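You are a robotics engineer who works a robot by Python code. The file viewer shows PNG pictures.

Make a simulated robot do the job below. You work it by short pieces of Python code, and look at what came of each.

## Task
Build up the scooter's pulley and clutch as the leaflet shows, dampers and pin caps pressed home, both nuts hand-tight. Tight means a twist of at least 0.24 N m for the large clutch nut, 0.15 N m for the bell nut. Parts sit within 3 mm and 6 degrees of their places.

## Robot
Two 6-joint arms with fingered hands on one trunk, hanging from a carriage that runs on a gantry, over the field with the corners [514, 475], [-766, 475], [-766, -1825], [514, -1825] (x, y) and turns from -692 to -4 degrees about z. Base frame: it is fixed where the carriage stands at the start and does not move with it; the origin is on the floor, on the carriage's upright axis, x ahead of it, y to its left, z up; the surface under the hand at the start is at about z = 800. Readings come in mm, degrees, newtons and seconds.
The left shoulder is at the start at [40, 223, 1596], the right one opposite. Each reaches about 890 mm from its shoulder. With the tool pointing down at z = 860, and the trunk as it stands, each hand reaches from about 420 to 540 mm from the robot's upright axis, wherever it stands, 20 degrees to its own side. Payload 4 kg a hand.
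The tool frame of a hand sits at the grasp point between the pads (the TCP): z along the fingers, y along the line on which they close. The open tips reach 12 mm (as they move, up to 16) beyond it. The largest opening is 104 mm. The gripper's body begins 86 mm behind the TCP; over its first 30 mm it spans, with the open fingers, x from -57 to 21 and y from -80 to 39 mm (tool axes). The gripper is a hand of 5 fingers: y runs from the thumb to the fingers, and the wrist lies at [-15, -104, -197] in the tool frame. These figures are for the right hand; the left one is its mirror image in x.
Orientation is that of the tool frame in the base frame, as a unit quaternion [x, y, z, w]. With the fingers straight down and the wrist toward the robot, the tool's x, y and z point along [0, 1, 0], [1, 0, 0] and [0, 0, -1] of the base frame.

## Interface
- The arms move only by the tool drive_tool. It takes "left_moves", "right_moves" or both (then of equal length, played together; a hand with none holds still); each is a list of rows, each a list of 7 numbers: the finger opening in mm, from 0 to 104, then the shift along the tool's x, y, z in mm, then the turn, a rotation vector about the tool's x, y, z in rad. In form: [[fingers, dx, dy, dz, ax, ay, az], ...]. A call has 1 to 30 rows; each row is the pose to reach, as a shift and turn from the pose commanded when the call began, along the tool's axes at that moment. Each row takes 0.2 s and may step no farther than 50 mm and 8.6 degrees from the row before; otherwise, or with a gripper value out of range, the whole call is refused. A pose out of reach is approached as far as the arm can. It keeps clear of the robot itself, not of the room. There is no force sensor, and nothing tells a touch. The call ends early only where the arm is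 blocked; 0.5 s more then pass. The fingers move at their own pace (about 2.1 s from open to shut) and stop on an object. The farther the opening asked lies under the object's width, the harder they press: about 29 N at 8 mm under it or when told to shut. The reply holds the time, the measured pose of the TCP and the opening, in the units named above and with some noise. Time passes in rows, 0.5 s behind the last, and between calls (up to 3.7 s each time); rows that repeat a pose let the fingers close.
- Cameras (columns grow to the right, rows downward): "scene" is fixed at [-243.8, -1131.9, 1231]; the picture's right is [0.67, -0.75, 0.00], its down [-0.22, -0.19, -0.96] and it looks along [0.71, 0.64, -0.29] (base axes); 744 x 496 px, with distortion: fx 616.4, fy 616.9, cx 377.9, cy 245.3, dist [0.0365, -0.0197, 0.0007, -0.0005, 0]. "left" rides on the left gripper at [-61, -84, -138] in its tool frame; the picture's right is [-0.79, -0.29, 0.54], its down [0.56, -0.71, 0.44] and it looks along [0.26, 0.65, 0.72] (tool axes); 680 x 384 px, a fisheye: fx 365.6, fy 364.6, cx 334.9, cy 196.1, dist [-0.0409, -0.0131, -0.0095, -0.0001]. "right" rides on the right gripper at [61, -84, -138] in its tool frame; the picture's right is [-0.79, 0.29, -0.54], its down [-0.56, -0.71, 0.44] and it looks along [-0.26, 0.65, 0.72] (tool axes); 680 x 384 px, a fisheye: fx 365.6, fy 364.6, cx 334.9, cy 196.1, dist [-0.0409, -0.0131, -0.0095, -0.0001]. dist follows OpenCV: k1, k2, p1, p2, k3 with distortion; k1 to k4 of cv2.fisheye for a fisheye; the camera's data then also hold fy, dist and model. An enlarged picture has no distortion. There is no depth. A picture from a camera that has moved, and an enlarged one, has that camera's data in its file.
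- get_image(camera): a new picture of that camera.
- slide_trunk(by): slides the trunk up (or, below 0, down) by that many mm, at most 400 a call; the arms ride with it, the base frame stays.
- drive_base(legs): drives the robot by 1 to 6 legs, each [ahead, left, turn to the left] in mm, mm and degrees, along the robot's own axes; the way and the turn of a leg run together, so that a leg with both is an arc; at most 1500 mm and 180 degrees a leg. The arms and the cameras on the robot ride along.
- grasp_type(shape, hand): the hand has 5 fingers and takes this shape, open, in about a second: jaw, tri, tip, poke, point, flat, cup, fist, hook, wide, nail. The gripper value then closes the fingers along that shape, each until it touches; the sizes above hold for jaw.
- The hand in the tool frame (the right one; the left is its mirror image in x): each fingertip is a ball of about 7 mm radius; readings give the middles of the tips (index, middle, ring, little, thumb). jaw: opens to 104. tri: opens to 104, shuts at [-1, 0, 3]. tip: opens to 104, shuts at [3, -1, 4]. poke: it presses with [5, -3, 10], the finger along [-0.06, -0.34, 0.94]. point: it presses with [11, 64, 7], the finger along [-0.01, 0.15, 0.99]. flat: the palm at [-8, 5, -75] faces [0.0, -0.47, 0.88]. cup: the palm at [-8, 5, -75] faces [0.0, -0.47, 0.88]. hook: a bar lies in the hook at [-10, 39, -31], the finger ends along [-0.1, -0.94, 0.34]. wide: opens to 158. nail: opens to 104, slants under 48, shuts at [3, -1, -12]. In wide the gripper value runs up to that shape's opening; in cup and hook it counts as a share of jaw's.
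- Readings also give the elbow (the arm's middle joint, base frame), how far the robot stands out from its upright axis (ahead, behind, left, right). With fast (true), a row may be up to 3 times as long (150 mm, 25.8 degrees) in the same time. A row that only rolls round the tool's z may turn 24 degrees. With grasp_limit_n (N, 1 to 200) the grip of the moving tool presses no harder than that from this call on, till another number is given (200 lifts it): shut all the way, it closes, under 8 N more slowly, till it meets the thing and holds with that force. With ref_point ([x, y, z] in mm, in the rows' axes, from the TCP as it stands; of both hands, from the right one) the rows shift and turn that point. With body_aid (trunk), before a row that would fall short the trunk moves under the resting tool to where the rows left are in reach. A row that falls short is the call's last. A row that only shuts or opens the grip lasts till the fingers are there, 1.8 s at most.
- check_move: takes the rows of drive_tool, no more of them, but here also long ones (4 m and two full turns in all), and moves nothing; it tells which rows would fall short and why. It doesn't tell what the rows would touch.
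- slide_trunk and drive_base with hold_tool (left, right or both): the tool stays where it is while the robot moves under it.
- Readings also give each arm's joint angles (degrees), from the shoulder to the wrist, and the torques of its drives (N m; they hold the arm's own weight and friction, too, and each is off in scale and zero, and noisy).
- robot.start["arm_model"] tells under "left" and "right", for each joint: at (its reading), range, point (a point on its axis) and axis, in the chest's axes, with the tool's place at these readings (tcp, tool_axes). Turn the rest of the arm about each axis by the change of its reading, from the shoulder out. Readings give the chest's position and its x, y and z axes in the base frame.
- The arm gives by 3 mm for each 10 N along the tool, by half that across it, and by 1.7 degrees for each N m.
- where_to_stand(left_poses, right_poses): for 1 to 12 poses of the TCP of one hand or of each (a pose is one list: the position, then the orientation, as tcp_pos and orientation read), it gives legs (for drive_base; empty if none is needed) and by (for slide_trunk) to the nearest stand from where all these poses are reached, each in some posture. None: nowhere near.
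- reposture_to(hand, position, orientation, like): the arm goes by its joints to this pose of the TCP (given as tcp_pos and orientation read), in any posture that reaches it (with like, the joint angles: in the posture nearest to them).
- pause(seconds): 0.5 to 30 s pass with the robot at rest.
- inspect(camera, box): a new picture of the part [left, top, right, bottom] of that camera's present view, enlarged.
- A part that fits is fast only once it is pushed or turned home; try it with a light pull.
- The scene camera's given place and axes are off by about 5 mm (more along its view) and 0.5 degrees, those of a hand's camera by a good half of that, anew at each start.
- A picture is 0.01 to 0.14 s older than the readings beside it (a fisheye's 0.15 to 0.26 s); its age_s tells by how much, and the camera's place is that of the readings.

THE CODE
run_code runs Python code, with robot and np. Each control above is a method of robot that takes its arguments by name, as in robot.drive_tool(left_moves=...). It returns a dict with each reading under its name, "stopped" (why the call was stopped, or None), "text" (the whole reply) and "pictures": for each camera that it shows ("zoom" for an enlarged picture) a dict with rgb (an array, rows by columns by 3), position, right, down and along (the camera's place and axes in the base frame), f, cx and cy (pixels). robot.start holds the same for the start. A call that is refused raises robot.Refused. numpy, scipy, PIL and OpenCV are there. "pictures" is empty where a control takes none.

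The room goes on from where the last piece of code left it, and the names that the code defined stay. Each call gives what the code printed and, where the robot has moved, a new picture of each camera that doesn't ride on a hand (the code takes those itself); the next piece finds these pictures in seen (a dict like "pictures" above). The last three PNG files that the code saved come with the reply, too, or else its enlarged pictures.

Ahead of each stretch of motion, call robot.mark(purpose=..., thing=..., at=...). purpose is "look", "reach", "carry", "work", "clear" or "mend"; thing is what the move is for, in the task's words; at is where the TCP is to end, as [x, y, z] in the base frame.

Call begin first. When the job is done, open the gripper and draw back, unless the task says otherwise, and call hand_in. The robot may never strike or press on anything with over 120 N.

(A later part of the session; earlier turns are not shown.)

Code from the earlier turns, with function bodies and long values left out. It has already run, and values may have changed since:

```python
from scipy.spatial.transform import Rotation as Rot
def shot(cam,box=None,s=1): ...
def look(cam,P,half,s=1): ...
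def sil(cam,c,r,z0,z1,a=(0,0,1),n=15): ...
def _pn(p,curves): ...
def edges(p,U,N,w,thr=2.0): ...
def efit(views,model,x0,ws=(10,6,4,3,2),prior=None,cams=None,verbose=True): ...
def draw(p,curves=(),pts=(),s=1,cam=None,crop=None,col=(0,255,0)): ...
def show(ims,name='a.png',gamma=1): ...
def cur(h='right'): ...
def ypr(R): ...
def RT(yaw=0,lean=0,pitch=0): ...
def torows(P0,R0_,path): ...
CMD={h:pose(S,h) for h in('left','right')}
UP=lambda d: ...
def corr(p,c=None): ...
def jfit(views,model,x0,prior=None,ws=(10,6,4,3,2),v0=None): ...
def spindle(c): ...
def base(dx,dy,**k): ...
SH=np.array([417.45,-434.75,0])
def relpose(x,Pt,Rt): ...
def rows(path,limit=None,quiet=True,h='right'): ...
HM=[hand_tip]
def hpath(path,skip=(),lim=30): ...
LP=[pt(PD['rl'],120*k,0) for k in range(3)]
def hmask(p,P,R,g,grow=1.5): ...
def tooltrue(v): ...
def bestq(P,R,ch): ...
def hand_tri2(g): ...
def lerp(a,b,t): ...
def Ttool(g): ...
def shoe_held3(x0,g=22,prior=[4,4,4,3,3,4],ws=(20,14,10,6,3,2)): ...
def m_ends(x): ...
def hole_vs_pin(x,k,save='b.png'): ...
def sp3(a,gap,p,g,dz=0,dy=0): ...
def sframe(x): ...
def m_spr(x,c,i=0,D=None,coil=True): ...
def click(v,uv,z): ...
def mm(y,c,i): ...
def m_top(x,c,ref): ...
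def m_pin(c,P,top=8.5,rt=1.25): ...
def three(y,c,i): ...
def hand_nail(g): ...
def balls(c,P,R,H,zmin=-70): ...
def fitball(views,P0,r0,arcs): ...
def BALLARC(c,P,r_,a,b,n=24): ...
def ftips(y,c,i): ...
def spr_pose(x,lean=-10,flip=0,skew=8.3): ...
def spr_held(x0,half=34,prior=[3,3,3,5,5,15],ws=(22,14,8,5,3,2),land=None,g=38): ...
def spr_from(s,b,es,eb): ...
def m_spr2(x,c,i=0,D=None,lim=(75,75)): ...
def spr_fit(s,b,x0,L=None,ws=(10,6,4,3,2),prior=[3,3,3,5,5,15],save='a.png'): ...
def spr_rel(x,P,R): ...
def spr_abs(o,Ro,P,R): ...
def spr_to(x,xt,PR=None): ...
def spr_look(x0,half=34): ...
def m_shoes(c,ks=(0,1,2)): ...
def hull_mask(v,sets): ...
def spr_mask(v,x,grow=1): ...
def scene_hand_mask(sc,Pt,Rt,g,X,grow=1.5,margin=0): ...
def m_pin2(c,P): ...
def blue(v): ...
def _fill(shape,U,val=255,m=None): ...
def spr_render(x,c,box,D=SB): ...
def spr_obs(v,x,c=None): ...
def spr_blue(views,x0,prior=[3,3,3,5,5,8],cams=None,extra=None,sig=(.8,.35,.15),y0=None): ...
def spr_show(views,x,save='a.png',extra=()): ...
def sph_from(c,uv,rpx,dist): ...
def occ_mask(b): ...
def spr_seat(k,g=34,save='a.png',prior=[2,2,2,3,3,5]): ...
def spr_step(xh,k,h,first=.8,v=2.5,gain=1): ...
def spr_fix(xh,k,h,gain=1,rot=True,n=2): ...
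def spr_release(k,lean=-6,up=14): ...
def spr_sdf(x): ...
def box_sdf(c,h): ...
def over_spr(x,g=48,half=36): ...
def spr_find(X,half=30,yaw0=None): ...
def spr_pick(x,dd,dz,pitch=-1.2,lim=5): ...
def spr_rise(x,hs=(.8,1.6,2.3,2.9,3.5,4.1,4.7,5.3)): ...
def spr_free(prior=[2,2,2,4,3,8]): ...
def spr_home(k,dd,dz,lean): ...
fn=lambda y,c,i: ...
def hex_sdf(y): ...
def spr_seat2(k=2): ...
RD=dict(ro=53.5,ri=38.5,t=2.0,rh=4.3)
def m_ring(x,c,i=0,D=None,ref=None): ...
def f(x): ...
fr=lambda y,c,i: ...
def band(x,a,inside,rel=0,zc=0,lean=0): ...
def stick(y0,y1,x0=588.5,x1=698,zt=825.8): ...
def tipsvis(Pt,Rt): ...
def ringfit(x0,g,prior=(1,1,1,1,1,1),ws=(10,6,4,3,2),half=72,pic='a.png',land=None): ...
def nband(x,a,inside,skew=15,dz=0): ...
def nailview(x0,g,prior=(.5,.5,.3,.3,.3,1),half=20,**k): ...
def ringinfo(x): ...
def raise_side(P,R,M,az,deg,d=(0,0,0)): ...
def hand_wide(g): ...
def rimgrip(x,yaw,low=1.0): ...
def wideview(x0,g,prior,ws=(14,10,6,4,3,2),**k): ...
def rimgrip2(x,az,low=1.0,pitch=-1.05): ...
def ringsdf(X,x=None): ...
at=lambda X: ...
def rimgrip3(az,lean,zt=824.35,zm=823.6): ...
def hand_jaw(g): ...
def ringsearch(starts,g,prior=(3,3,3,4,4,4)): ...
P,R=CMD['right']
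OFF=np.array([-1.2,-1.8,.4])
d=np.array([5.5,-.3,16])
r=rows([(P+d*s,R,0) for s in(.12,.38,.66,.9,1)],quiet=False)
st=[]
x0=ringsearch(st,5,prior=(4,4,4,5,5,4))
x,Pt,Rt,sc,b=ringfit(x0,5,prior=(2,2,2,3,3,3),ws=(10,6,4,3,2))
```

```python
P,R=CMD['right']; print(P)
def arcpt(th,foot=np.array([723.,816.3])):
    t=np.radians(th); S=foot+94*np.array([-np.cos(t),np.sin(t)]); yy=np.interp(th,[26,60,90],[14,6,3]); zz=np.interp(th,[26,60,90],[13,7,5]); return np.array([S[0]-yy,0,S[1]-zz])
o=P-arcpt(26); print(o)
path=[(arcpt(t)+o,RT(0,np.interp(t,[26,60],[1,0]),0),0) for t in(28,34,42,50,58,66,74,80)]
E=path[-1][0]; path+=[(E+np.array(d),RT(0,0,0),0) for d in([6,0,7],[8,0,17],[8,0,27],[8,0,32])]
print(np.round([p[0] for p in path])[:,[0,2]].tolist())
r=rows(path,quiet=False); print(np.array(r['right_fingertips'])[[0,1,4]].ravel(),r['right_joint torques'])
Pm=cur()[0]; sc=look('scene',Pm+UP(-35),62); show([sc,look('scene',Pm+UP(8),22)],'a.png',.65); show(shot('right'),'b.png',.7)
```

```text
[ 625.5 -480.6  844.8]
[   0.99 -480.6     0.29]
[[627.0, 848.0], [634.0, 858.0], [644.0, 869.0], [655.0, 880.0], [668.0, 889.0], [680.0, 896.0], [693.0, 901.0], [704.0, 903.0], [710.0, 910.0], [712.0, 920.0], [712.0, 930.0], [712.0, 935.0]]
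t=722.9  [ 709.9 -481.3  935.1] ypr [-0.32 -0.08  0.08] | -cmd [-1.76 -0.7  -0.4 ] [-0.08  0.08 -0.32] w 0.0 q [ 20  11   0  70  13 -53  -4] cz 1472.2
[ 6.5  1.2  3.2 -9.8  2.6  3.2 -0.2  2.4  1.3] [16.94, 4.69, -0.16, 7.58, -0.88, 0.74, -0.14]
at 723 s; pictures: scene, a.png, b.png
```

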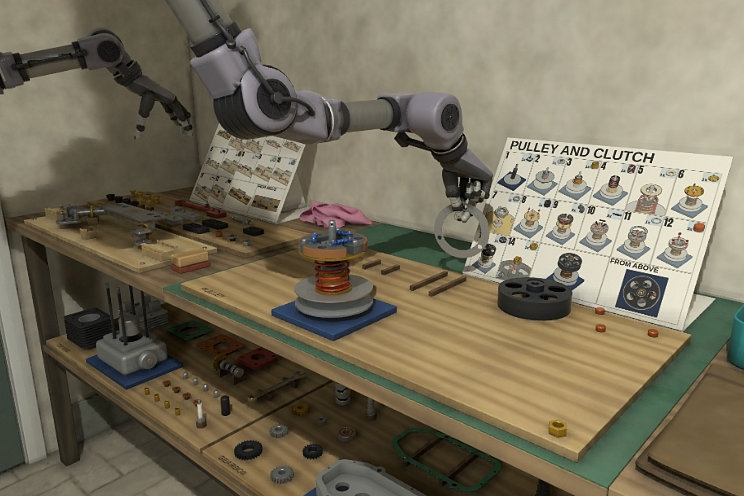

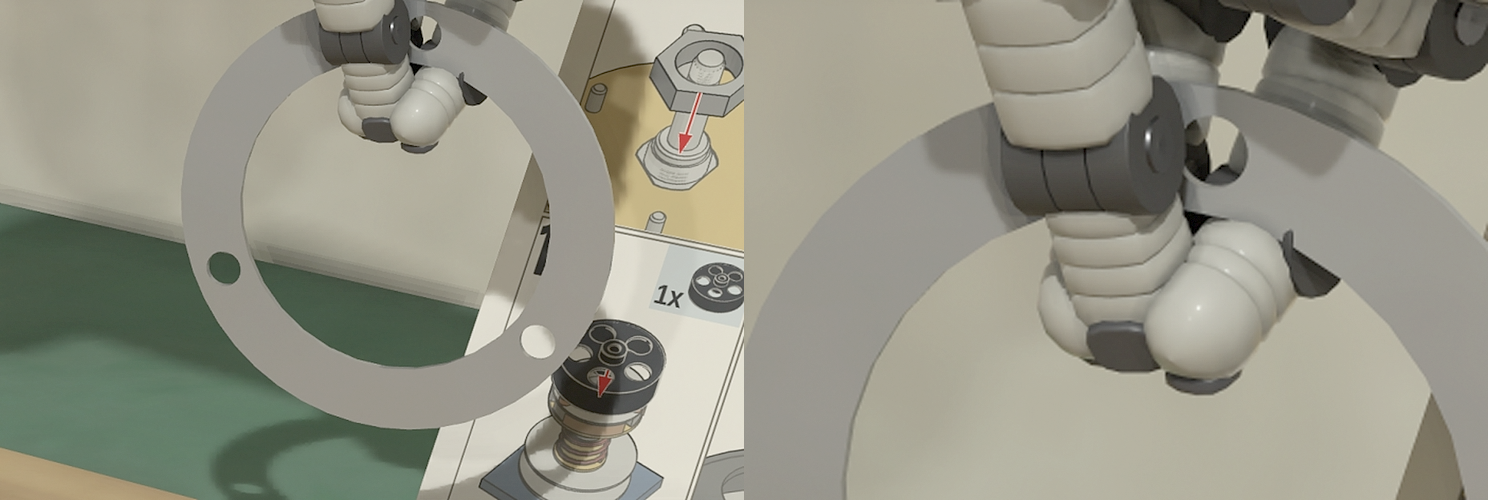

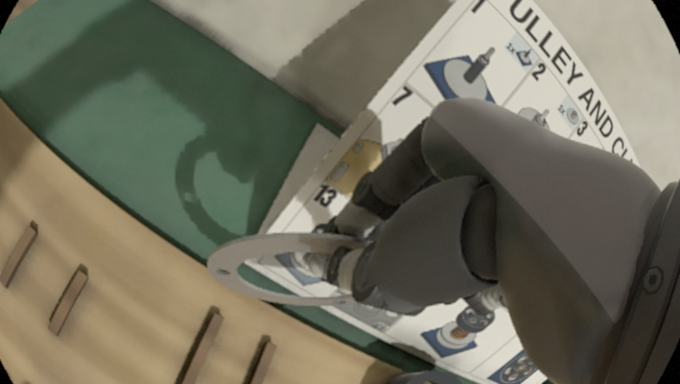

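```python
def gring(C,Rr,c):
    "ring in any attitude: Rr columns = toward a hole, across, normal of the top face"
    u,v,A=Rr.T; e=c['position']-C; zn=0 if e@A>0 else -2; zf=-2-zn; a0=np.degrees(np.arctan2(e@v,e@u)); a0=round(a0/10)*10
    pt=lambda r_,t,z:C+r_*(np.cos(np.radians(t))*u+np.sin(np.radians(t))*v)+A*z; arc=lambda r_,a,b,z,n:np.array([pt(r_,t,z) for t in np.linspace(a,b,n)])
    H=[np.array([pt(47.04,120*k,zn)+4.35*(np.cos(s)*u+np.sin(s)*v) for s in np.linspace(0,2*np.pi,16,endpoint=False)]) for k in range(3)]
    return H+[arc(54.8,a0+95,a0+265,zn,40),arc(54.8,a0-75,a0+75,zf,36),arc(39.2,a0-80,a0+80,zn,30),arc(39.2,a0+110,a0+250,zf,26)]
def gfit(C0,Rr0,g=1,prior=(3,3,3,.08,.08,.08),ws=(20,14,10,6,4,3,2),land=None,half=64,starts=None):
    C0=np.array(C0,float); sc=look('scene',C0,half); b=look('right',C0,half+18); b['vp']=np.zeros(6); P,R=cur()
    b['mask']=hmask(b,P,R,g,1); sc['mask']=scene_hand_mask(sc,P+OFF,R,g,C0,2,20)
    if starts:
        best=None
        for Cs,Rs in starts:
            m=lambda x,c,i:gring(x[:3],Rot.from_rotvec(x[3:]).as_matrix()@Rs,c); x=efit([sc,b],m,np.r_[Cs,0,0,0],prior=prior,ws=(16,10,6,4,2),verbose=False); q=[]
            for i,v in enumerate((sc,b)):
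                U,N=_pn(corr(v),m(x,corr(v),i)); E,ok=edges(v,U,N,2); q.append(np.mean(ok&(abs(((U-E)*N).sum(1))<1)))
            if best is None or np.mean(q)>best[0]: best=(np.mean(q),x[:3],Rot.from_rotvec(x[3:]).as_matrix()@Rs)
        _,C0,Rr0=best; ws=(10,6,4,3,2)
    mdl=lambda x,c,i:gring(x[:3],Rot.from_rotvec(x[3:]).as_matrix()@Rr0,c)+(land(c) if land else [])
    x=jfit([sc,b],mdl,np.r_[C0,0,0,0],prior=prior,ws=ws); C=x[:3]; Rr=Rot.from_rotvec(x[3:]).as_matrix()@Rr0; Pt,Rt=tooltrue(b)
    A=Rr[:,2]; dn=np.cross(A,np.cross(A,[0,0,1.])); dn/=np.linalg.norm(dn); up_=-dn
    print('true-cmd',Pt-CMD['right'][0],'C',C,'tilt %.1f toward %.1f'%(np.degrees(np.arccos(A[2])),np.degrees(np.arctan2(A[1],A[0]))),'foot',C+dn*54.8-A*2,'hole from top %.1f'%np.degrees(np.arctan2(np.cross(up_,Rr[:,0])@A,up_@Rr[:,0])),'\n support in tool',Rt.T@(C+up_*39.2-A-Pt))
    show([draw(v,mdl(x,corr(v),i)) for i,v in enumerate((sc,b))],'a.png',.75); return C,Rr,Pt,Rt
Pm,Rm=cur()
def hang(th,az,hole):  # tilt th toward azimuth az, hole angle from the top point (ccw seen on the top face)
    return Rot.from_euler('z',az,degrees=True).as_matrix()@Rot.from_euler('y',th,degrees=True).as_matrix()@Rot.from_euler('z',180+hole,degrees=True).as_matrix()
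st=[(Pm+OFF+np.array([dx,0,12.])+39.2*np.array([np.cos(np.radians(t)),0,-np.sin(np.radians(t))]),hang(t,a,8.6)) for dx in(6,10) for t in(82,90) for a in(0,-8,8)]
C,Rr,Pt,Rt=gfit(st[0][0],st[0][1],starts=st)
```

```text
fit [ 715.57 -483.03  908.77    0.      0.      0.      0.      0.      0.      0.      0.      0.  ] ['43% in, med 0.93', '12% in, med 1.14']
true-cmd [-2.27 -0.12 -0.52] C [ 715.57 -483.03  908.77] tilt 92.2 toward 16.1 foot [ 711.64 -484.17  854.09] hole from top 6.8 
 support in tool [ -2.15   6.67 -13.  ]
at 723 s; pictures: a.png
```

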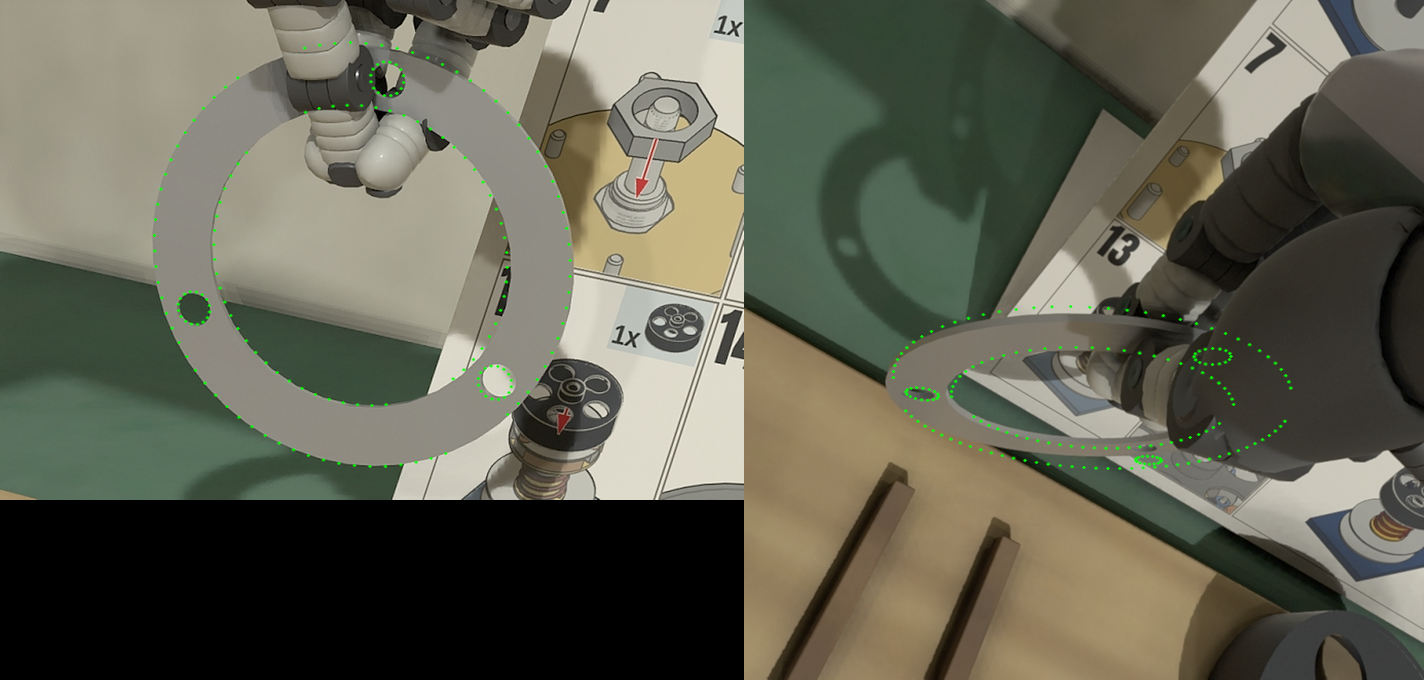

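```python
def gring(C,Rr,c,ref=None):
    u,v,A=Rr.T; Cr,Rf=(C,Rr) if ref is None else ref; e=c['position']-Cr; zn=0 if e@Rf[:,2]>0 else -2; zf=-2-zn
    a0=GA.setdefault(np.linalg.norm(e)>500,np.degrees(np.arctan2(e@Rf[:,1],e@Rf[:,0])))
    pt=lambda r_,t,z:C+r_*(np.cos(np.radians(t))*u+np.sin(np.radians(t))*v)+A*z; arc=lambda r_,a,b,z,n:np.array([pt(r_,t,z) for t in np.linspace(a,b,n)])
    H=[np.array([pt(47.04,120*k,zn)+4.35*(np.cos(s)*u+np.sin(s)*v) for s in np.linspace(0,2*np.pi,16,endpoint=False)]) for k in range(3)]
    return H+[arc(54.8,a0+95,a0+265,zn,40),arc(54.8,a0-75,a0+75,zf,36),arc(39.2,a0-80,a0+80,zn,30),arc(39.2,a0+110,a0+250,zf,26)]
GA={}
def gfit(starts,g=1,prior=(3,3,3,5,5,5),land=None,half=64,pic='a.png'):
    C0=np.array(starts[0][0],float); sc=look('scene',C0,half); b=look('right',C0,half+18); b['vp']=np.zeros(6); P,R=cur()
    b['mask']=hmask(b,P,R,g,1); sc['mask']=scene_hand_mask(sc,P+OFF,R,g,C0,2,20); best=None; rv=lambda v:Rot.from_rotvec(np.radians(v)).as_matrix()
    for Cs,Rs in starts:
        GA.clear(); m=lambda x,c,i:gring(x[:3],rv(x[3:])@Rs,c,(Cs,Rs)); x=efit([sc,b],m,np.r_[Cs,0,0,0],prior=prior,ws=(18,12,7,4,2),verbose=False); q=[]
        for i,v in enumerate((sc,b)):
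            U,N=_pn(corr(v),m(x,corr(v),i)); E,ok=edges(v,U,N,2); q.append(np.mean(ok&(abs(((U-E)*N).sum(1))<1)))
        if best is None or np.mean(q)>best[0]: best=(np.mean(q),x[:3],rv(x[3:])@Rs)
    _,C0,Rr0=best; GA.clear()
    mdl=lambda x,c,i:gring(x[:3],rv(x[3:])@Rr0,c,(C0,Rr0))+(land(c) if land else [])
    x=jfit([sc,b],mdl,np.r_[C0,0,0,0],prior=prior,ws=(12,8,5,3,2)); C=x[:3]; Rr=rv(x[3:])@Rr0; Pt,Rt=tooltrue(b)
    A=Rr[:,2]; dn=np.cross(A,np.cross(A,[0,0,1.])); dn/=np.linalg.norm(dn); up_=-dn
    print('true-cmd',Pt-CMD['right'][0],'C',C,'tilt %.1f toward %.1f'%(np.degrees(np.arccos(A[2])),np.degrees(np.arctan2(A[1],A[0]))),'foot',C+dn*54.8-A*2,'hole from top %.1f'%np.degrees(np.arctan2(np.cross(up_,Rr[:,0])@A,up_@Rr[:,0])),'\n support in tool',Rt.T@(C+up_*39.2-A-Pt))
    show([draw(v,mdl(x,corr(v),i)) for i,v in enumerate((sc,b))],pic,.75); return C,Rr,Pt,Rt
C,Rr,Pt,Rt=gfit([(C+np.array([dx,0,0]),hang(t,a,6.8)) for dx in(0,3) for t in(86,90) for a in(12,17)])
```

```text
fit [ 715.83 -483.35  908.47    0.     -0.19   -0.27   -0.      0.     -0.01    1.07    0.91    0.15] ['68% in, med 0.22', '42% in, med 0.20']
true-cmd [-2.66 -1.93 -0.34] C [ 715.83 -483.35  908.47] tilt 90.5 toward 19.0 foot [ 713.46 -484.16  853.69] hole from top 7.0 
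 support in tool [ -1.1    6.2  -12.52]
at 723 s; pictures: a.png
```

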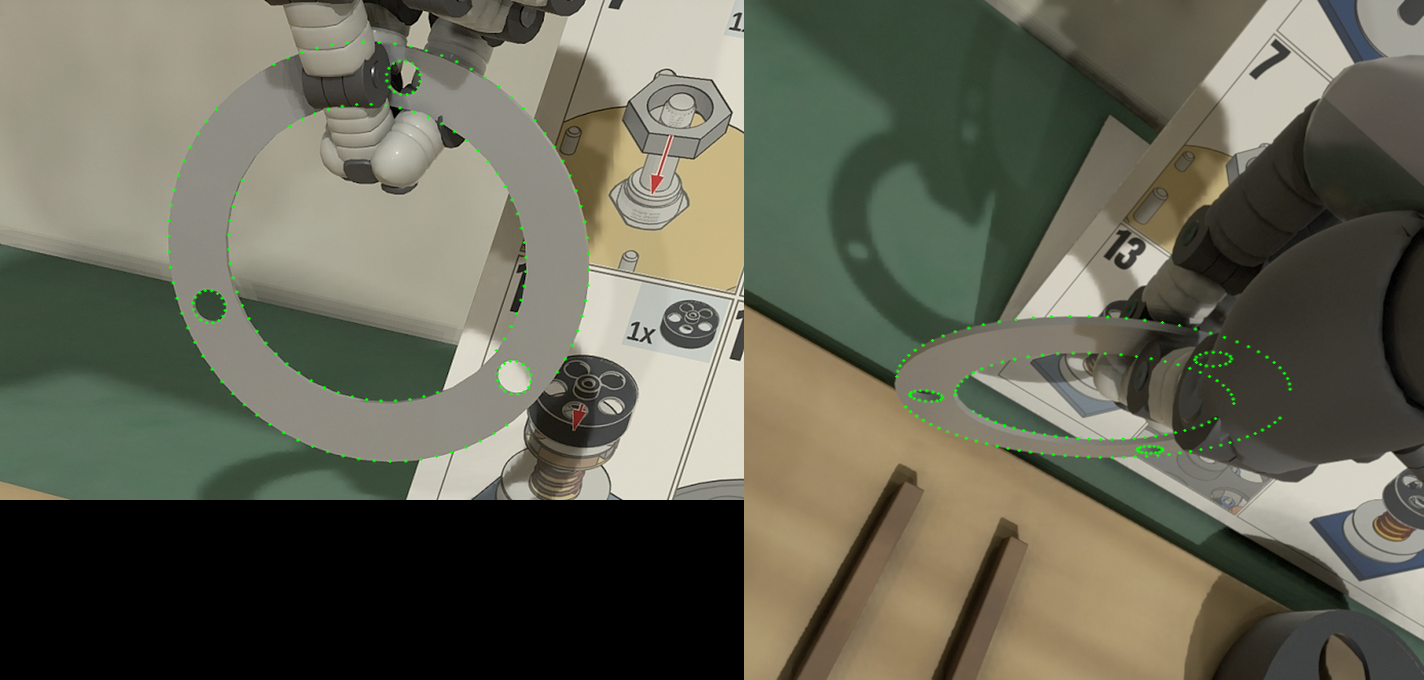

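```python
AX=np.array([417.3,-434.8,0]); PHI=-32.7; ef=np.array([np.cos(np.radians(PHI)),np.sin(np.radians(PHI)),0])
def lay(th,rf=52.5,yaw=None,sup=None):
    t=np.radians(th); F=AX+ef*rf+UP(946.7); S=F+94*(-ef*np.cos(t)+UP(np.sin(t)))+(ef*np.sin(t)+UP(np.cos(t)))
    R=RT(np.interp(th,[25,45,75,90],[PHI+1,PHI-4,PHI-16,PHI-19]) if yaw is None else yaw,0,0)
    s=np.array([-1.1,np.interp(th,[22,40,65,90],[14,12.5,9,6.2]),np.interp(th,[22,40,65,90],[-16,-14.5,-13,-12.5])]) if sup is None else np.array(sup)
    return S-R@s,R
HM[0]=hand_tri2
for th in(90,70,50,35,23):
    P,R=lay(th); print(th,P,round(ypr(R)[0]),hpath([(P,R,1)],skip=('ring',),lim=12),[bestq(P,R,b_)[0] for b_ in[(120,-119,1472),(70,-119,1472),(40,-119,1472),(70,-90,1472)]])
P,R=lay(23); print(hpath([(P,R,g) for g in(10,20,26)],skip=('ring',),lim=12))
```

```text
90 [ 459.34 -458.16 1028.2 ] -52 {} [19, 20, 20, 26]
70 [ 430.23 -439.4  1022.47] -47 {} [15, 16, 16, 22]
50 [ 403.3  -423.14 1005.45] -39 {} [12, 14, 14, 19]
35 [ 387.1  -413.7   986.52] -34 {'spindle': 9.6} [12, 13, 14, 20]
23 [ 377.73 -408.38  968.43] -32 {'spindle': 7.0, 'plate': 7.9, 'pins': 7.8, 's0': 3.0, 's2': 11.2, 'b2': 3.0} [12, 13, 14, 21]
{'spindle': 0.3, 'plate': 8.3, 'pins': 8.3, 's0': 3.0, 's2': 7.9, 'b2': 2.8}
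at 723 s; pictures: none, as the robot has not moved
```

```python
OFF=np.array([-2.0,-1.0,0.3]); P,R=CMD['right']; Ph,Rh=lay(90); Ph=Ph-OFF+UP(9)
robot.mark(purpose='carry',thing='retainer ring',at=[float(v) for v in lay(23)[0]])
N=18; s=np.linspace(0,1,N+1)[1:]; u=10*s**3-15*s**4+6*s**5; uz=np.minimum(1,np.sin(np.pi/2*np.minimum(1,s*1.25))**2)
path=[(np.r_[P[:2]+(Ph-P)[:2]*a,P[2]+(Ph[2]-P[2])*z_],lerp((P,R,0),(P,Rh,0),a)[1],0) for a,z_ in zip(u,uz)]
print(np.round([p[0] for p in path])[::2].tolist())
full=path+[(lay(t)[0]-OFF,lay(t)[1],0) for t in(90,70,50,35,23)]
t=robot.check_move(right_moves=torows(*CMD['right'],full))['text']; print(t[:200])
if t.startswith('every row'):
    r=rows(path,quiet=False); print(np.array(r['right_fingertips'])[[0,1,4]].ravel())
    Cn=cur()[0]+OFF+Rh@np.array([-1.1,6.2,-12.5])+UP(-39.2)+ef
    C,Rr,Pt,Rt=gfit([(Cn,hang(t,PHI+a,7)) for t in(87,91) for a in(-6,0,6)],land=lambda c:spindle(c)+sil(c,SH,6,946,968))
```

```text
[[711.0, -481.0, 937.0], [703.0, -480.0, 946.0], [678.0, -477.0, 963.0], [637.0, -474.0, 984.0], [587.0, -469.0, 1006.0], [536.0, -464.0, 1024.0], [495.0, -460.0, 1035.0], [470.0, -458.0, 1037.0], [462.0, -457.0, 1037.0]]
right hand would fall short: row 21, 22, 23 (row 21: the arm would meet the robot's body; short by 12.0 mm and 3.0 degrees; the last pose is in reach with the trunk moved by 50.0 mm; with body_aid the
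at 723 s; pictures: scene
```

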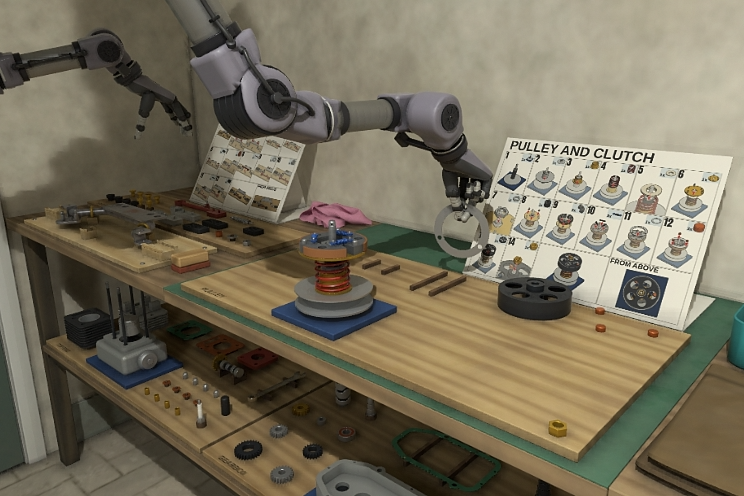

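```python
for db in([-70,15],[-90,20],[-110,20]):
    sh=np.r_[db,0]; full=[(P+(Ph-sh-P)*.5,lerp((P,R,0),(P,Rh,0),.5)[1],0),(Ph-sh,Rh,0)]+[(lay(t)[0]-OFF-sh,lay(t)[1],0) for t in(90,70,50,35,23)]
    print(db,robot.check_move(right_moves=torows(*CMD['right'],full))['text'][:120],[bestq(*lay(t),(120+db[0],-119+db[1],1472))[0] for t in(90,50,23)])
```

```text
[-70, 15] every row is in reach
right fingertips at the last pose, as now bent (base frame): [[456.0, -418.0, 965.0], [447.0, -432 [23, 18, 17]
[-90, 20] every row is in reach
right fingertips at the last pose, as now bent (base frame): [[475.0, -423.0, 965.0], [467.0, -437 [24, 20, 19]
[-110, 20] every row is in reach
right fingertips at the last pose, as now bent (base frame): [[495.0, -423.0, 965.0], [487.0, -437 [24, 20, 19]
at 723 s; pictures: scene
```

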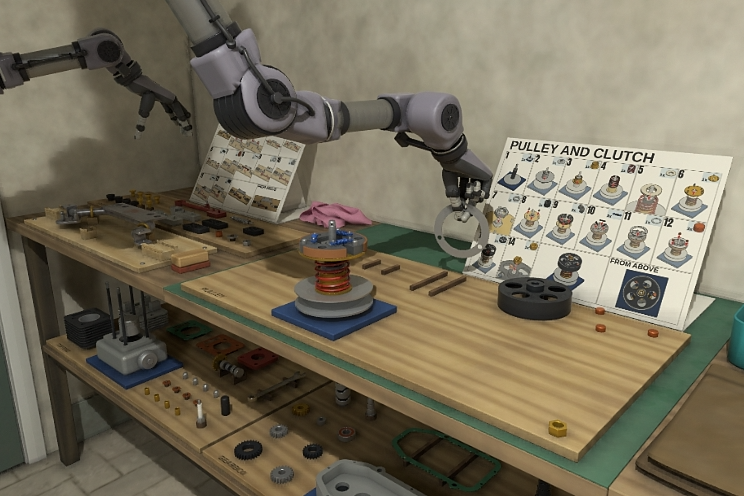

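```python
r=base(-90,18); print(np.array(r['right_fingertips'])[[0,1,4]].ravel())
P,R=CMD['right']; N=15; s=np.linspace(0,1,N+1)[1:]; u=10*s**3-15*s**4+6*s**5; uz=np.sin(np.pi/2*np.minimum(1,s*1.35))**2
path=[(np.r_[P[:2]+(Ph-P)[:2]*a,P[2]+(Ph[2]-P[2])*z_],lerp((P,R,0),(P,Rh,0),a)[1],0) for a,z_ in zip(u,uz)]
print(np.round([p[0] for p in path]).tolist())
assert all(p[0][2]-82>960 or p[0][0]>530 for p in path)
r=rows(path,quiet=False); print(np.array(r['right_fingertips'])[[0,1,4]].ravel())
Cn=cur()[0]+OFF+Rh@np.array([-1.1,6.2,-12.5])+UP(-39.2)+ef
lspin=lambda c:spindle(c)+sil(c,SH,6,946,968)
C,Rr,Pt,Rt=gfit([(Cn,hang(t,PHI+a,7)) for t in(87,91) for a in(-6,0,6)],land=lspin)
```

```text
base [ 120.8 -120.4   -0.3] -> [  29.7 -102.5   -0.2]
t=724.4  [ 620.9 -463.   933. ] ypr [-0.32 -0.08  0.08] | -cmd [ 0.17 -0.15 -1.25] [-0.04  0.04 -0.16] w 0.0 q [ 20  11   0  70  13 -53  -4] cz 1471.5
[ 6.5  1.2  3.2 -9.8  2.6  3.2 -0.2  2.4  1.3]
[[620.0, -463.0, 936.0], [618.0, -463.0, 942.0], [611.0, -463.0, 952.0], [601.0, -462.0, 964.0], [587.0, -462.0, 978.0], [570.0, -461.0, 992.0], [551.0, -460.0, 1006.0], [531.0, -460.0, 1018.0], [512.0, -459.0, 1028.0], [495.0, -458.0, 1034.0], [481.0, -458.0, 1037.0], [471.0, -457.0, 1037.0], [464.0, -457.0, 1037.0], [462.0, -457.0, 1037.0], [461.0, -457.0, 1037.0]]
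Traceback (most recent call last):
  File "code392", line 5, in <module>
    assert all(p[0][2]-82>960 or p[0][0]>530 for p in path)
           ~~~^^^^^^^^^^^^^^^^^^^^^^^^^^^^^^^^^^^^^^^^^^^^^
AssertionError
at 724 s; pictures: scene
```

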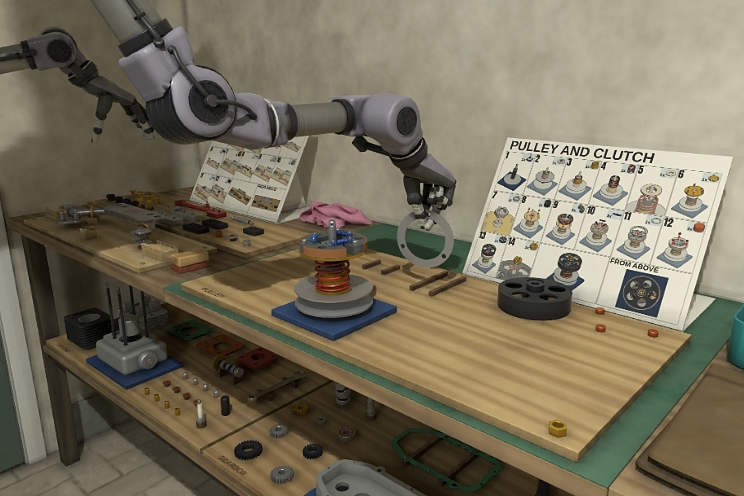

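```python
P,R=CMD['right']; N=14; s=np.linspace(0,1,N+1)[1:]; u=10*s**3-15*s**4+6*s**5; uz=np.sin(np.pi/2*np.minimum(1,s*1.65))**2
path=[(np.r_[P[:2]+(Ph-P)[:2]*a,P[2]+(Ph[2]-P[2])*z_],lerp((P,R,0),(P,Rh,0),a)[1],0) for a,z_ in zip(u,uz)]
assert all(p[0][2]-82>953 or p[0][0]>525 for p in path)
r=rows(path,quiet=False); print(np.array(r['right_fingertips'])[[0,1,4]].ravel())
Cn=cur()[0]+OFF+Rh@np.array([-1.1,6.2,-12.5])+UP(-39.2)+ef
lspin=lambda c:spindle(c)+sil(c,SH,6,946,968)
C,Rr,Pt,Rt=gfit([(Cn,hang(t,PHI+a,7)) for t in(87,91) for a in(-6,0,6)],land=lspin)
```

```text
t=728.1  [ 463.  -456.4 1038.3] ypr [-51.57  -0.25  -0.03] | -cmd [1.66 0.76 1.4 ] [-0.18  0.18  0.13] w 0.0 q [  0   1   0 111 -28 -86  47] cz 1471.5
[ 6.   2.3  1.4 -9.8  2.6  3.2 -0.2  2.4  1.3]
fit [ 465.23 -460.69 1011.65    0.11   -0.24   -0.01   -0.01   -0.     -0.01    0.67   -0.7    -0.55] ['77% in, med 0.21', '60% in, med 0.38']
true-cmd [-0.13  2.4   2.18] C [ 465.23 -460.69 1011.65] tilt 91.4 toward -33.4 foot [ 462.47 -458.87  956.91] hole from top 7.6 
 support in tool [ -0.66   6.96 -11.85]
at 728 s; pictures: scene, a.png
```

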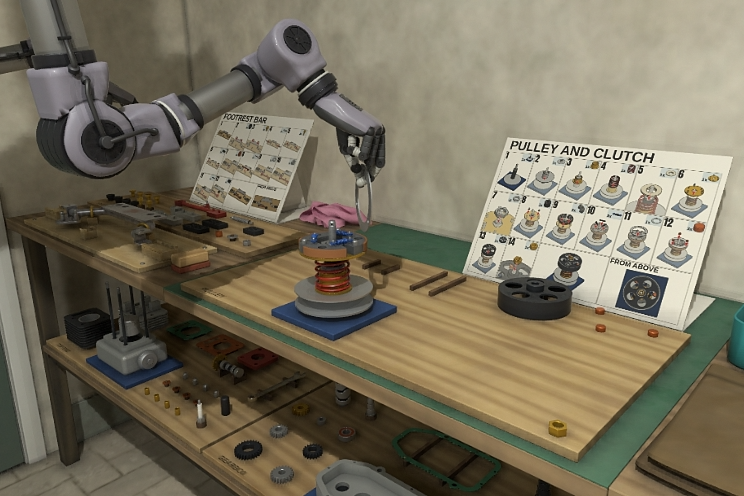

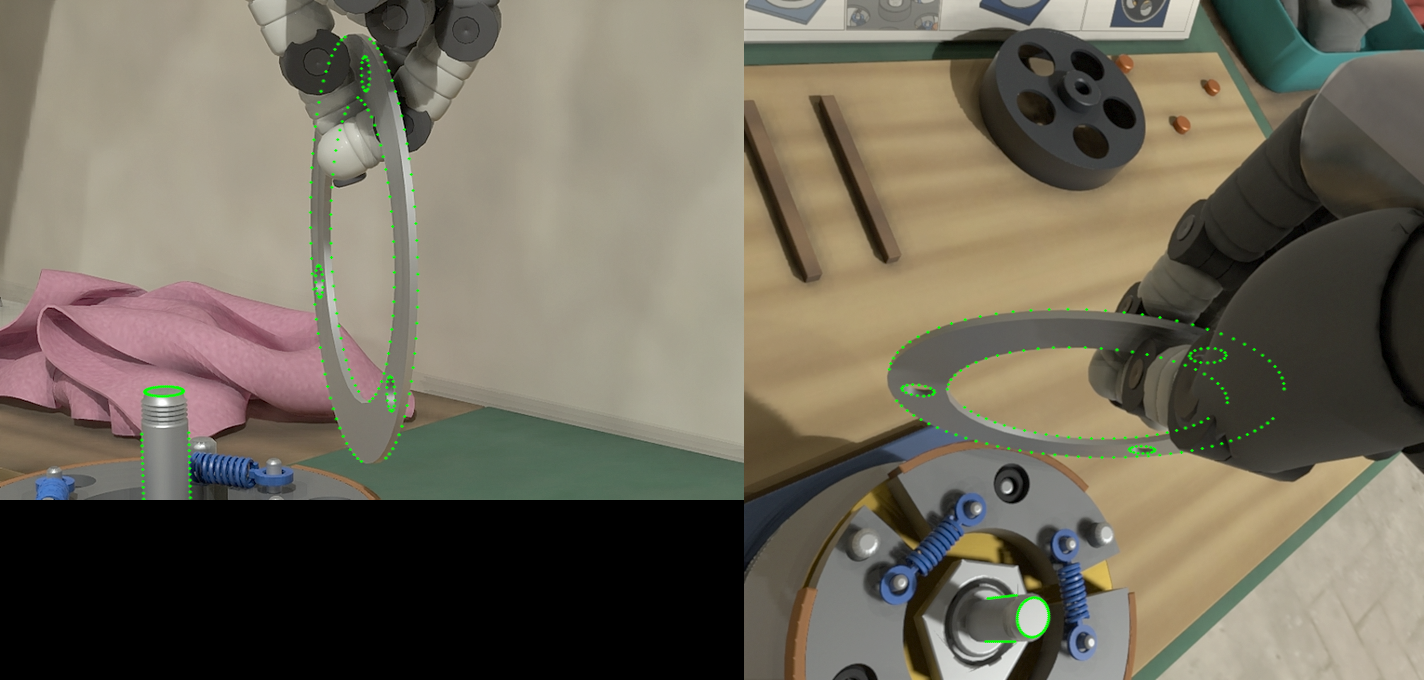

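```python
PHI=-33.3; ef=np.array([np.cos(np.radians(PHI)),np.sin(np.radians(PHI)),0]); OFF=np.array([-0.3,2.0,1.8])
def lay(th,rf=53.3,yaw=None,sup=None):
    t=np.radians(th); F=AX+ef*rf+UP(946.7); S=F+94*(-ef*np.cos(t)+UP(np.sin(t)))+(ef*np.sin(t)+UP(np.cos(t)))
    R=RT(np.interp(th,[25,45,75,90],[PHI+1,PHI-4,PHI-16,PHI-18.3]) if yaw is None else yaw,0,0)
    s=np.array([-.8,np.interp(th,[22,40,65,90],[14,12.5,9,6.8]),np.interp(th,[22,40,65,90],[-16,-14.5,-12.8,-12])]) if sup is None else np.array(sup)
    return S-R@s,R
P,R=CMD['right']; P9,R9=lay(90); P9=P9-OFF; print(P,P9)
path=[lerp((P,R,0),(P9+UP(5),R9,0),s) for s in(.3,.75,1)]+[(P9+UP(e),R9,0) for e in(2.5,0,-1)]+[(lay(t)[0]-OFF+UP(-1),lay(t)[1],0) for t in(88,83,77,72,70)]
r=rows(path,limit=6,quiet=False); print(np.array(r['right_fingertips'])[[0,1,4]].ravel())
def Cof(th,rf=53.3): t=np.radians(th); return AX+ef*rf+UP(946.7)+54.8*(-ef*np.cos(t)+UP(np.sin(t)))+2*(ef*np.sin(t)+UP(np.cos(t)))
C,Rr,Pt,Rt=gfit([(Cof(t),hang(t,PHI+a,7.6)) for t in(70,73,67) for a in(-4,0,4)],land=lspin); F=C-Rr[:,2]*2+54.8*np.cross(Rr[:,2],np.cross(Rr[:,2],[0,0,1.]))/np.sqrt(1-Rr[2,2]**2); print(np.linalg.norm((F-AX)[:2]),np.degrees(np.arctan2(*(F-AX)[1::-1])))
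```

```text
[ 461.34 -457.16 1036.9 ] [ 459.39 -460.79 1026.9 ]
t=730.8  [ 430.4 -440.8 1021.8] ypr [-47.65  -0.21   0.08] | -cmd [-0.45  1.29  1.87] [-0.08  0.21 -0.35] w 0.0 q [ -7  -2   0 115 -28 -82  44] cz 1471.5
[ 5.9  4.3  3.8 -9.8  2.6  3.2 -0.4  1.2  0.9]
fit [ 447.86 -452.9   996.28   -0.25    0.74   -0.35    0.      0.     -0.      1.71   -0.3     2.11] ['70% in, med 0.34', '57% in, med 0.19']
true-cmd [-0.62  0.59  0.99] C [ 447.86 -452.9   996.28] tilt 69.1 toward -39.5 foot [ 461.51 -464.16  944.37] hole from top 3.2 
 support in tool [  3.15   5.55 -11.64]
53.07200315616845 -33.59358031055771
at 731 s; pictures: scene, a.png
```

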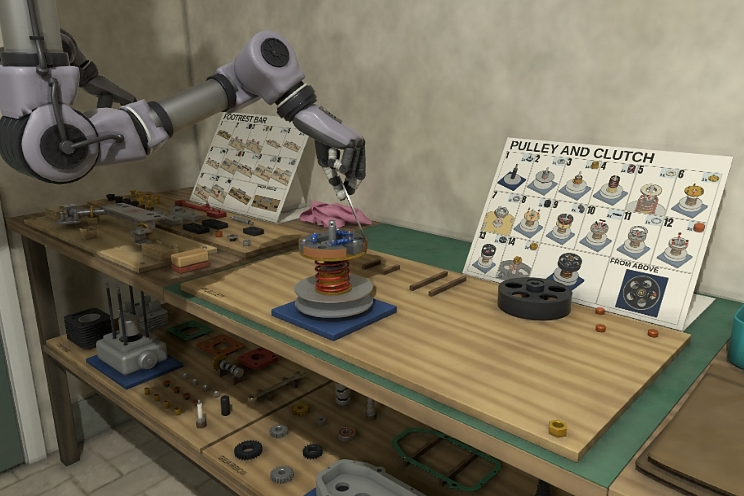

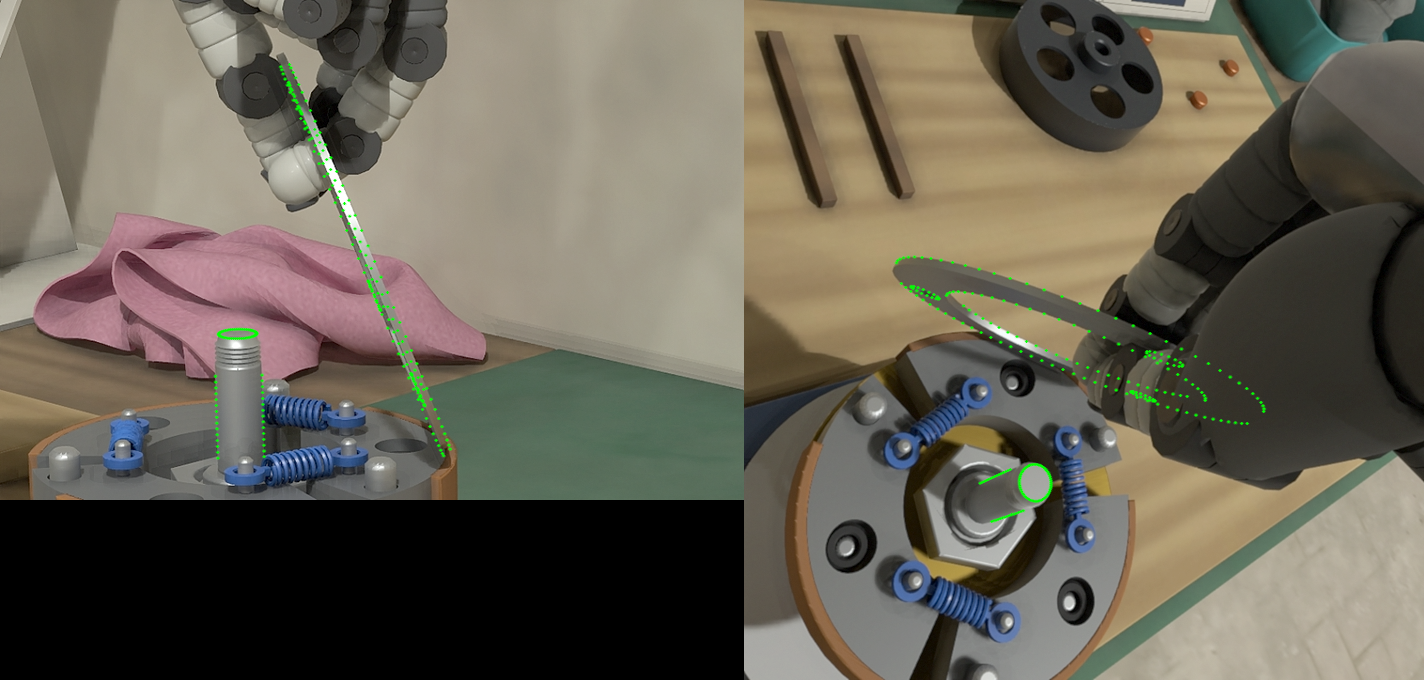

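```python
OFF=np.array([-0.6,1.0,1.2])
def lay2(th,rf=53.2):
    return lay(th,rf,yaw=np.interp(th,[25,40,55,70],[PHI+1,PHI-1,PHI-6,PHI-14]),sup=[-1,np.interp(th,[22,40,55,70],[13.5,11.5,9,6.5]),np.interp(th,[22,40,55,70],[-15,-14,-13,-12])])
path=[(lay2(t)[0]-OFF+UP(-.8),lay2(t)[1],0) for t in(68,63,57,51,45,39,34,30,27.5,27)]
print(hpath([(a+OFF,b_,2) for a,b_,_ in path],skip=('ring',),lim=12))
r=rows(path,limit=6,quiet=False); print(np.array(r['right_fingertips'])[[0,1,4]].ravel())
lpins=lambda c:lspin(c)+sum([sil(c,LP[k],3.98,15,19,n=8) for k in range(3)],[])
C,Rr,Pt,Rt=gfit([(Cof(t),hang(t,PHI+a,7.6)) for t in(27,30,24) for a in(-4,0,4)],land=lpins,g=4)
def pinerr(C,Rr):
    for k in range(3):
        t=np.radians(120*k); H=C+47.04*(np.cos(t)*Rr[:,0]+np.sin(t)*Rr[:,1])-2*Rr[:,2]; j=np.argmin([np.linalg.norm((H-p)[:2]) for p in LP]); print('  hole',k,'pin',j,np.round((H-LP[j])[:2],1),'bottom z %.1f'%H[2])
def flat(C,Rr):
    A=Rr[:,2]; dn=np.cross(A,np.cross(A,[0,0,1.])); dn/=np.linalg.norm(dn); F=C+dn*54.8-2*A; axv=np.cross(A,[0,0,1.]); Q=Rot.from_rotvec(axv/np.linalg.norm(axv)*np.arccos(A[2])).as_matrix()
    C2=F+Q@(C-F); R2=Q@Rr; print('if laid flat: centre off',np.round((C2-AX)[:2],1),'hole angle %.1f'%(np.degrees(np.arctan2(R2[1,0],R2[0,0]))%360),'foot',F); return C2,R2
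C2,R2=flat(C,Rr); pinerr(C2,R2)
```

```text
{'spindle': 4.7, 's0': 9.3, 'b2': 9.2}
t=732.9  [ 383.5 -409.9  975.1] ypr [-32.61  -0.06  -0.1 ] | -cmd [1.13 1.56 1.56] [-0.1  -0.06 -0.05] w 0.0 q [-20  -4   0 118 -24 -66  33] cz 1471.5
[ 6.2  5.1  3.8 -9.8  2.6  3.2  0.   0.1  0.7]
fit [ 417.22 -437.79  971.82    1.14   -0.73    3.27   -0.     -0.      0.      0.48   -0.4     0.42] ['55% in, med 0.65', '11% in, med 0.65']
true-cmd [-1.11  1.95  2.25] C [ 417.22 -437.79  971.82] tilt 25.5 toward -23.2 foot [ 461.89 -456.96  946.44] hole from top 8.3 
 support in tool [-10.19  10.23 -12.03]
if laid flat: centre off [-5.8 -0.5] hole angle 165.0 foot [ 461.89 -456.96  946.44]
  hole 0 pin 0 [-8.7 -8.8] bottom z 946.4
  hole 1 pin 1 [3.  0.9] bottom z 946.4
  hole 2 pin 2 [-11.3   6.2] bottom z 946.4
at 733 s; pictures: scene, a.png
```

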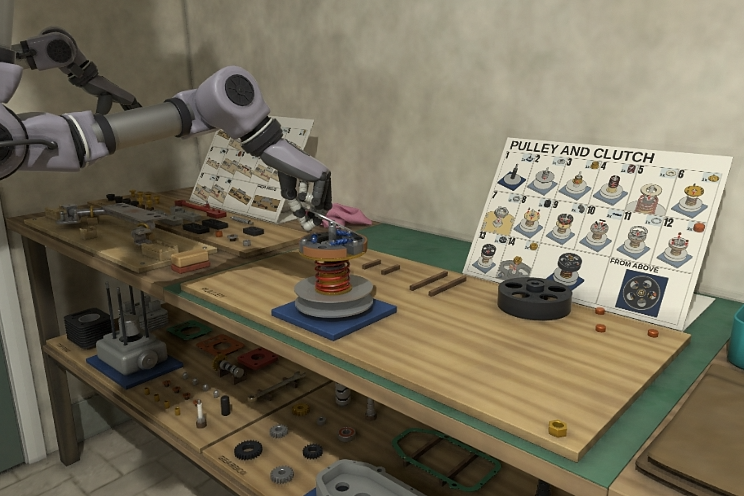

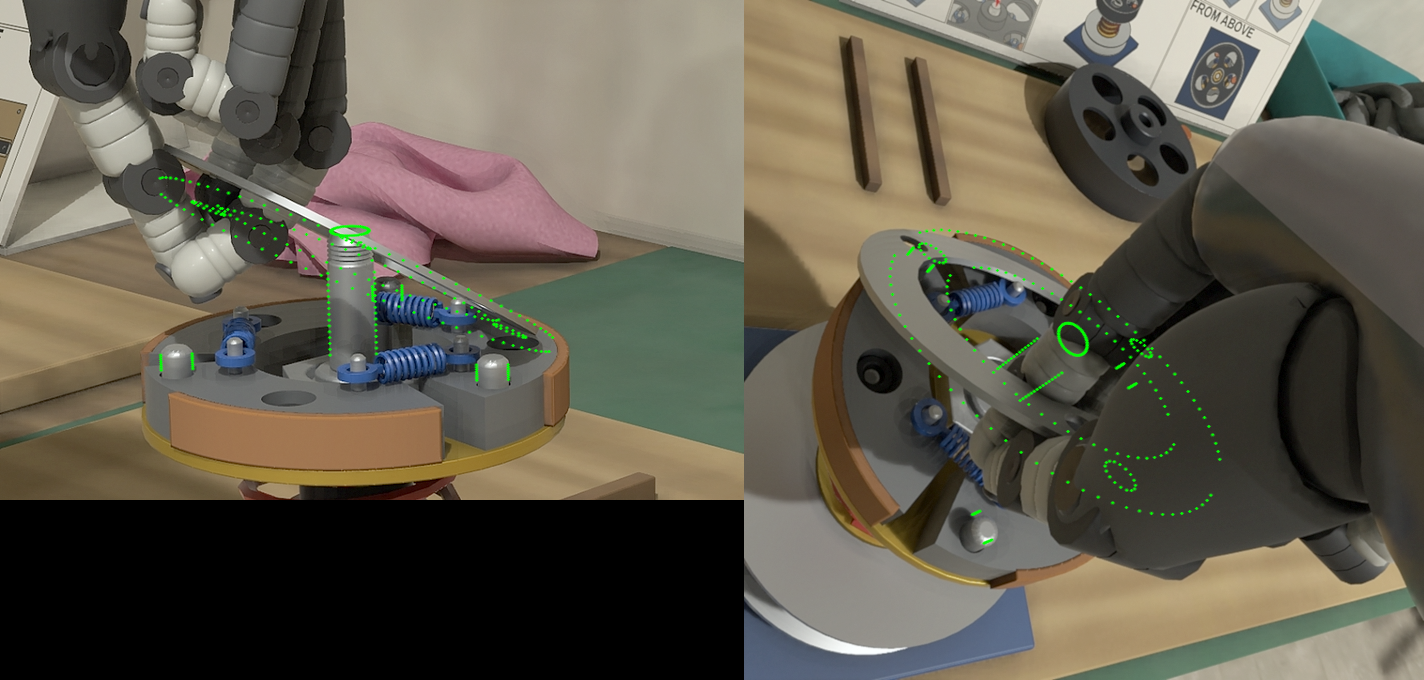

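```python
st=[]
for t,az in((30,-15),(31.5,-17),(29,-14)):
    for fa in(-15,-22):
        for h in(-2,-10):
            e=np.array([np.cos(np.radians(az)),np.sin(np.radians(az)),0]); F=AX+53*np.array([np.cos(np.radians(fa)),np.sin(np.radians(fa)),0])+UP(946.7); tt=np.radians(t)
            st.append((F+54.8*(-e*np.cos(tt)+UP(np.sin(tt)))+2*(e*np.sin(tt)+UP(np.cos(tt))),hang(t,az,h)))
C,Rr,Pt,Rt=gfit(st,land=lambda c:sil(c,LP[0],3.98,15,19,n=8),g=4); C2,R2=flat(C,Rr); pinerr(C2,R2)
show([look('right',AX+UP(960),75)],'b.png',.7)
```

```text
fit [ 415.7  -432.05  980.58    0.13    0.01   -0.22    0.     -0.      0.     -0.03    0.01    0.01] ['61% in, med 0.54', '14% in, med 0.80']
true-cmd [-0.99  2.5   2.28] C [ 415.7  -432.05  980.58] tilt 30.7 toward -18.3 foot [ 459.47 -446.55  950.89] hole from top 2.1 
 support in tool [ -9.3    8.25 -23.91]
if laid flat: centre off [-9.8  5.5] hole angle 163.8 foot [ 459.47 -446.55  950.89]
  hole 0 pin 0 [-12.5  -1.8] bottom z 950.9
  hole 1 pin 1 [-2.   6.7] bottom z 950.9
  hole 2 pin 2 [-14.7  11.5] bottom z 950.9
at 733 s; pictures: a.png, b.png
```

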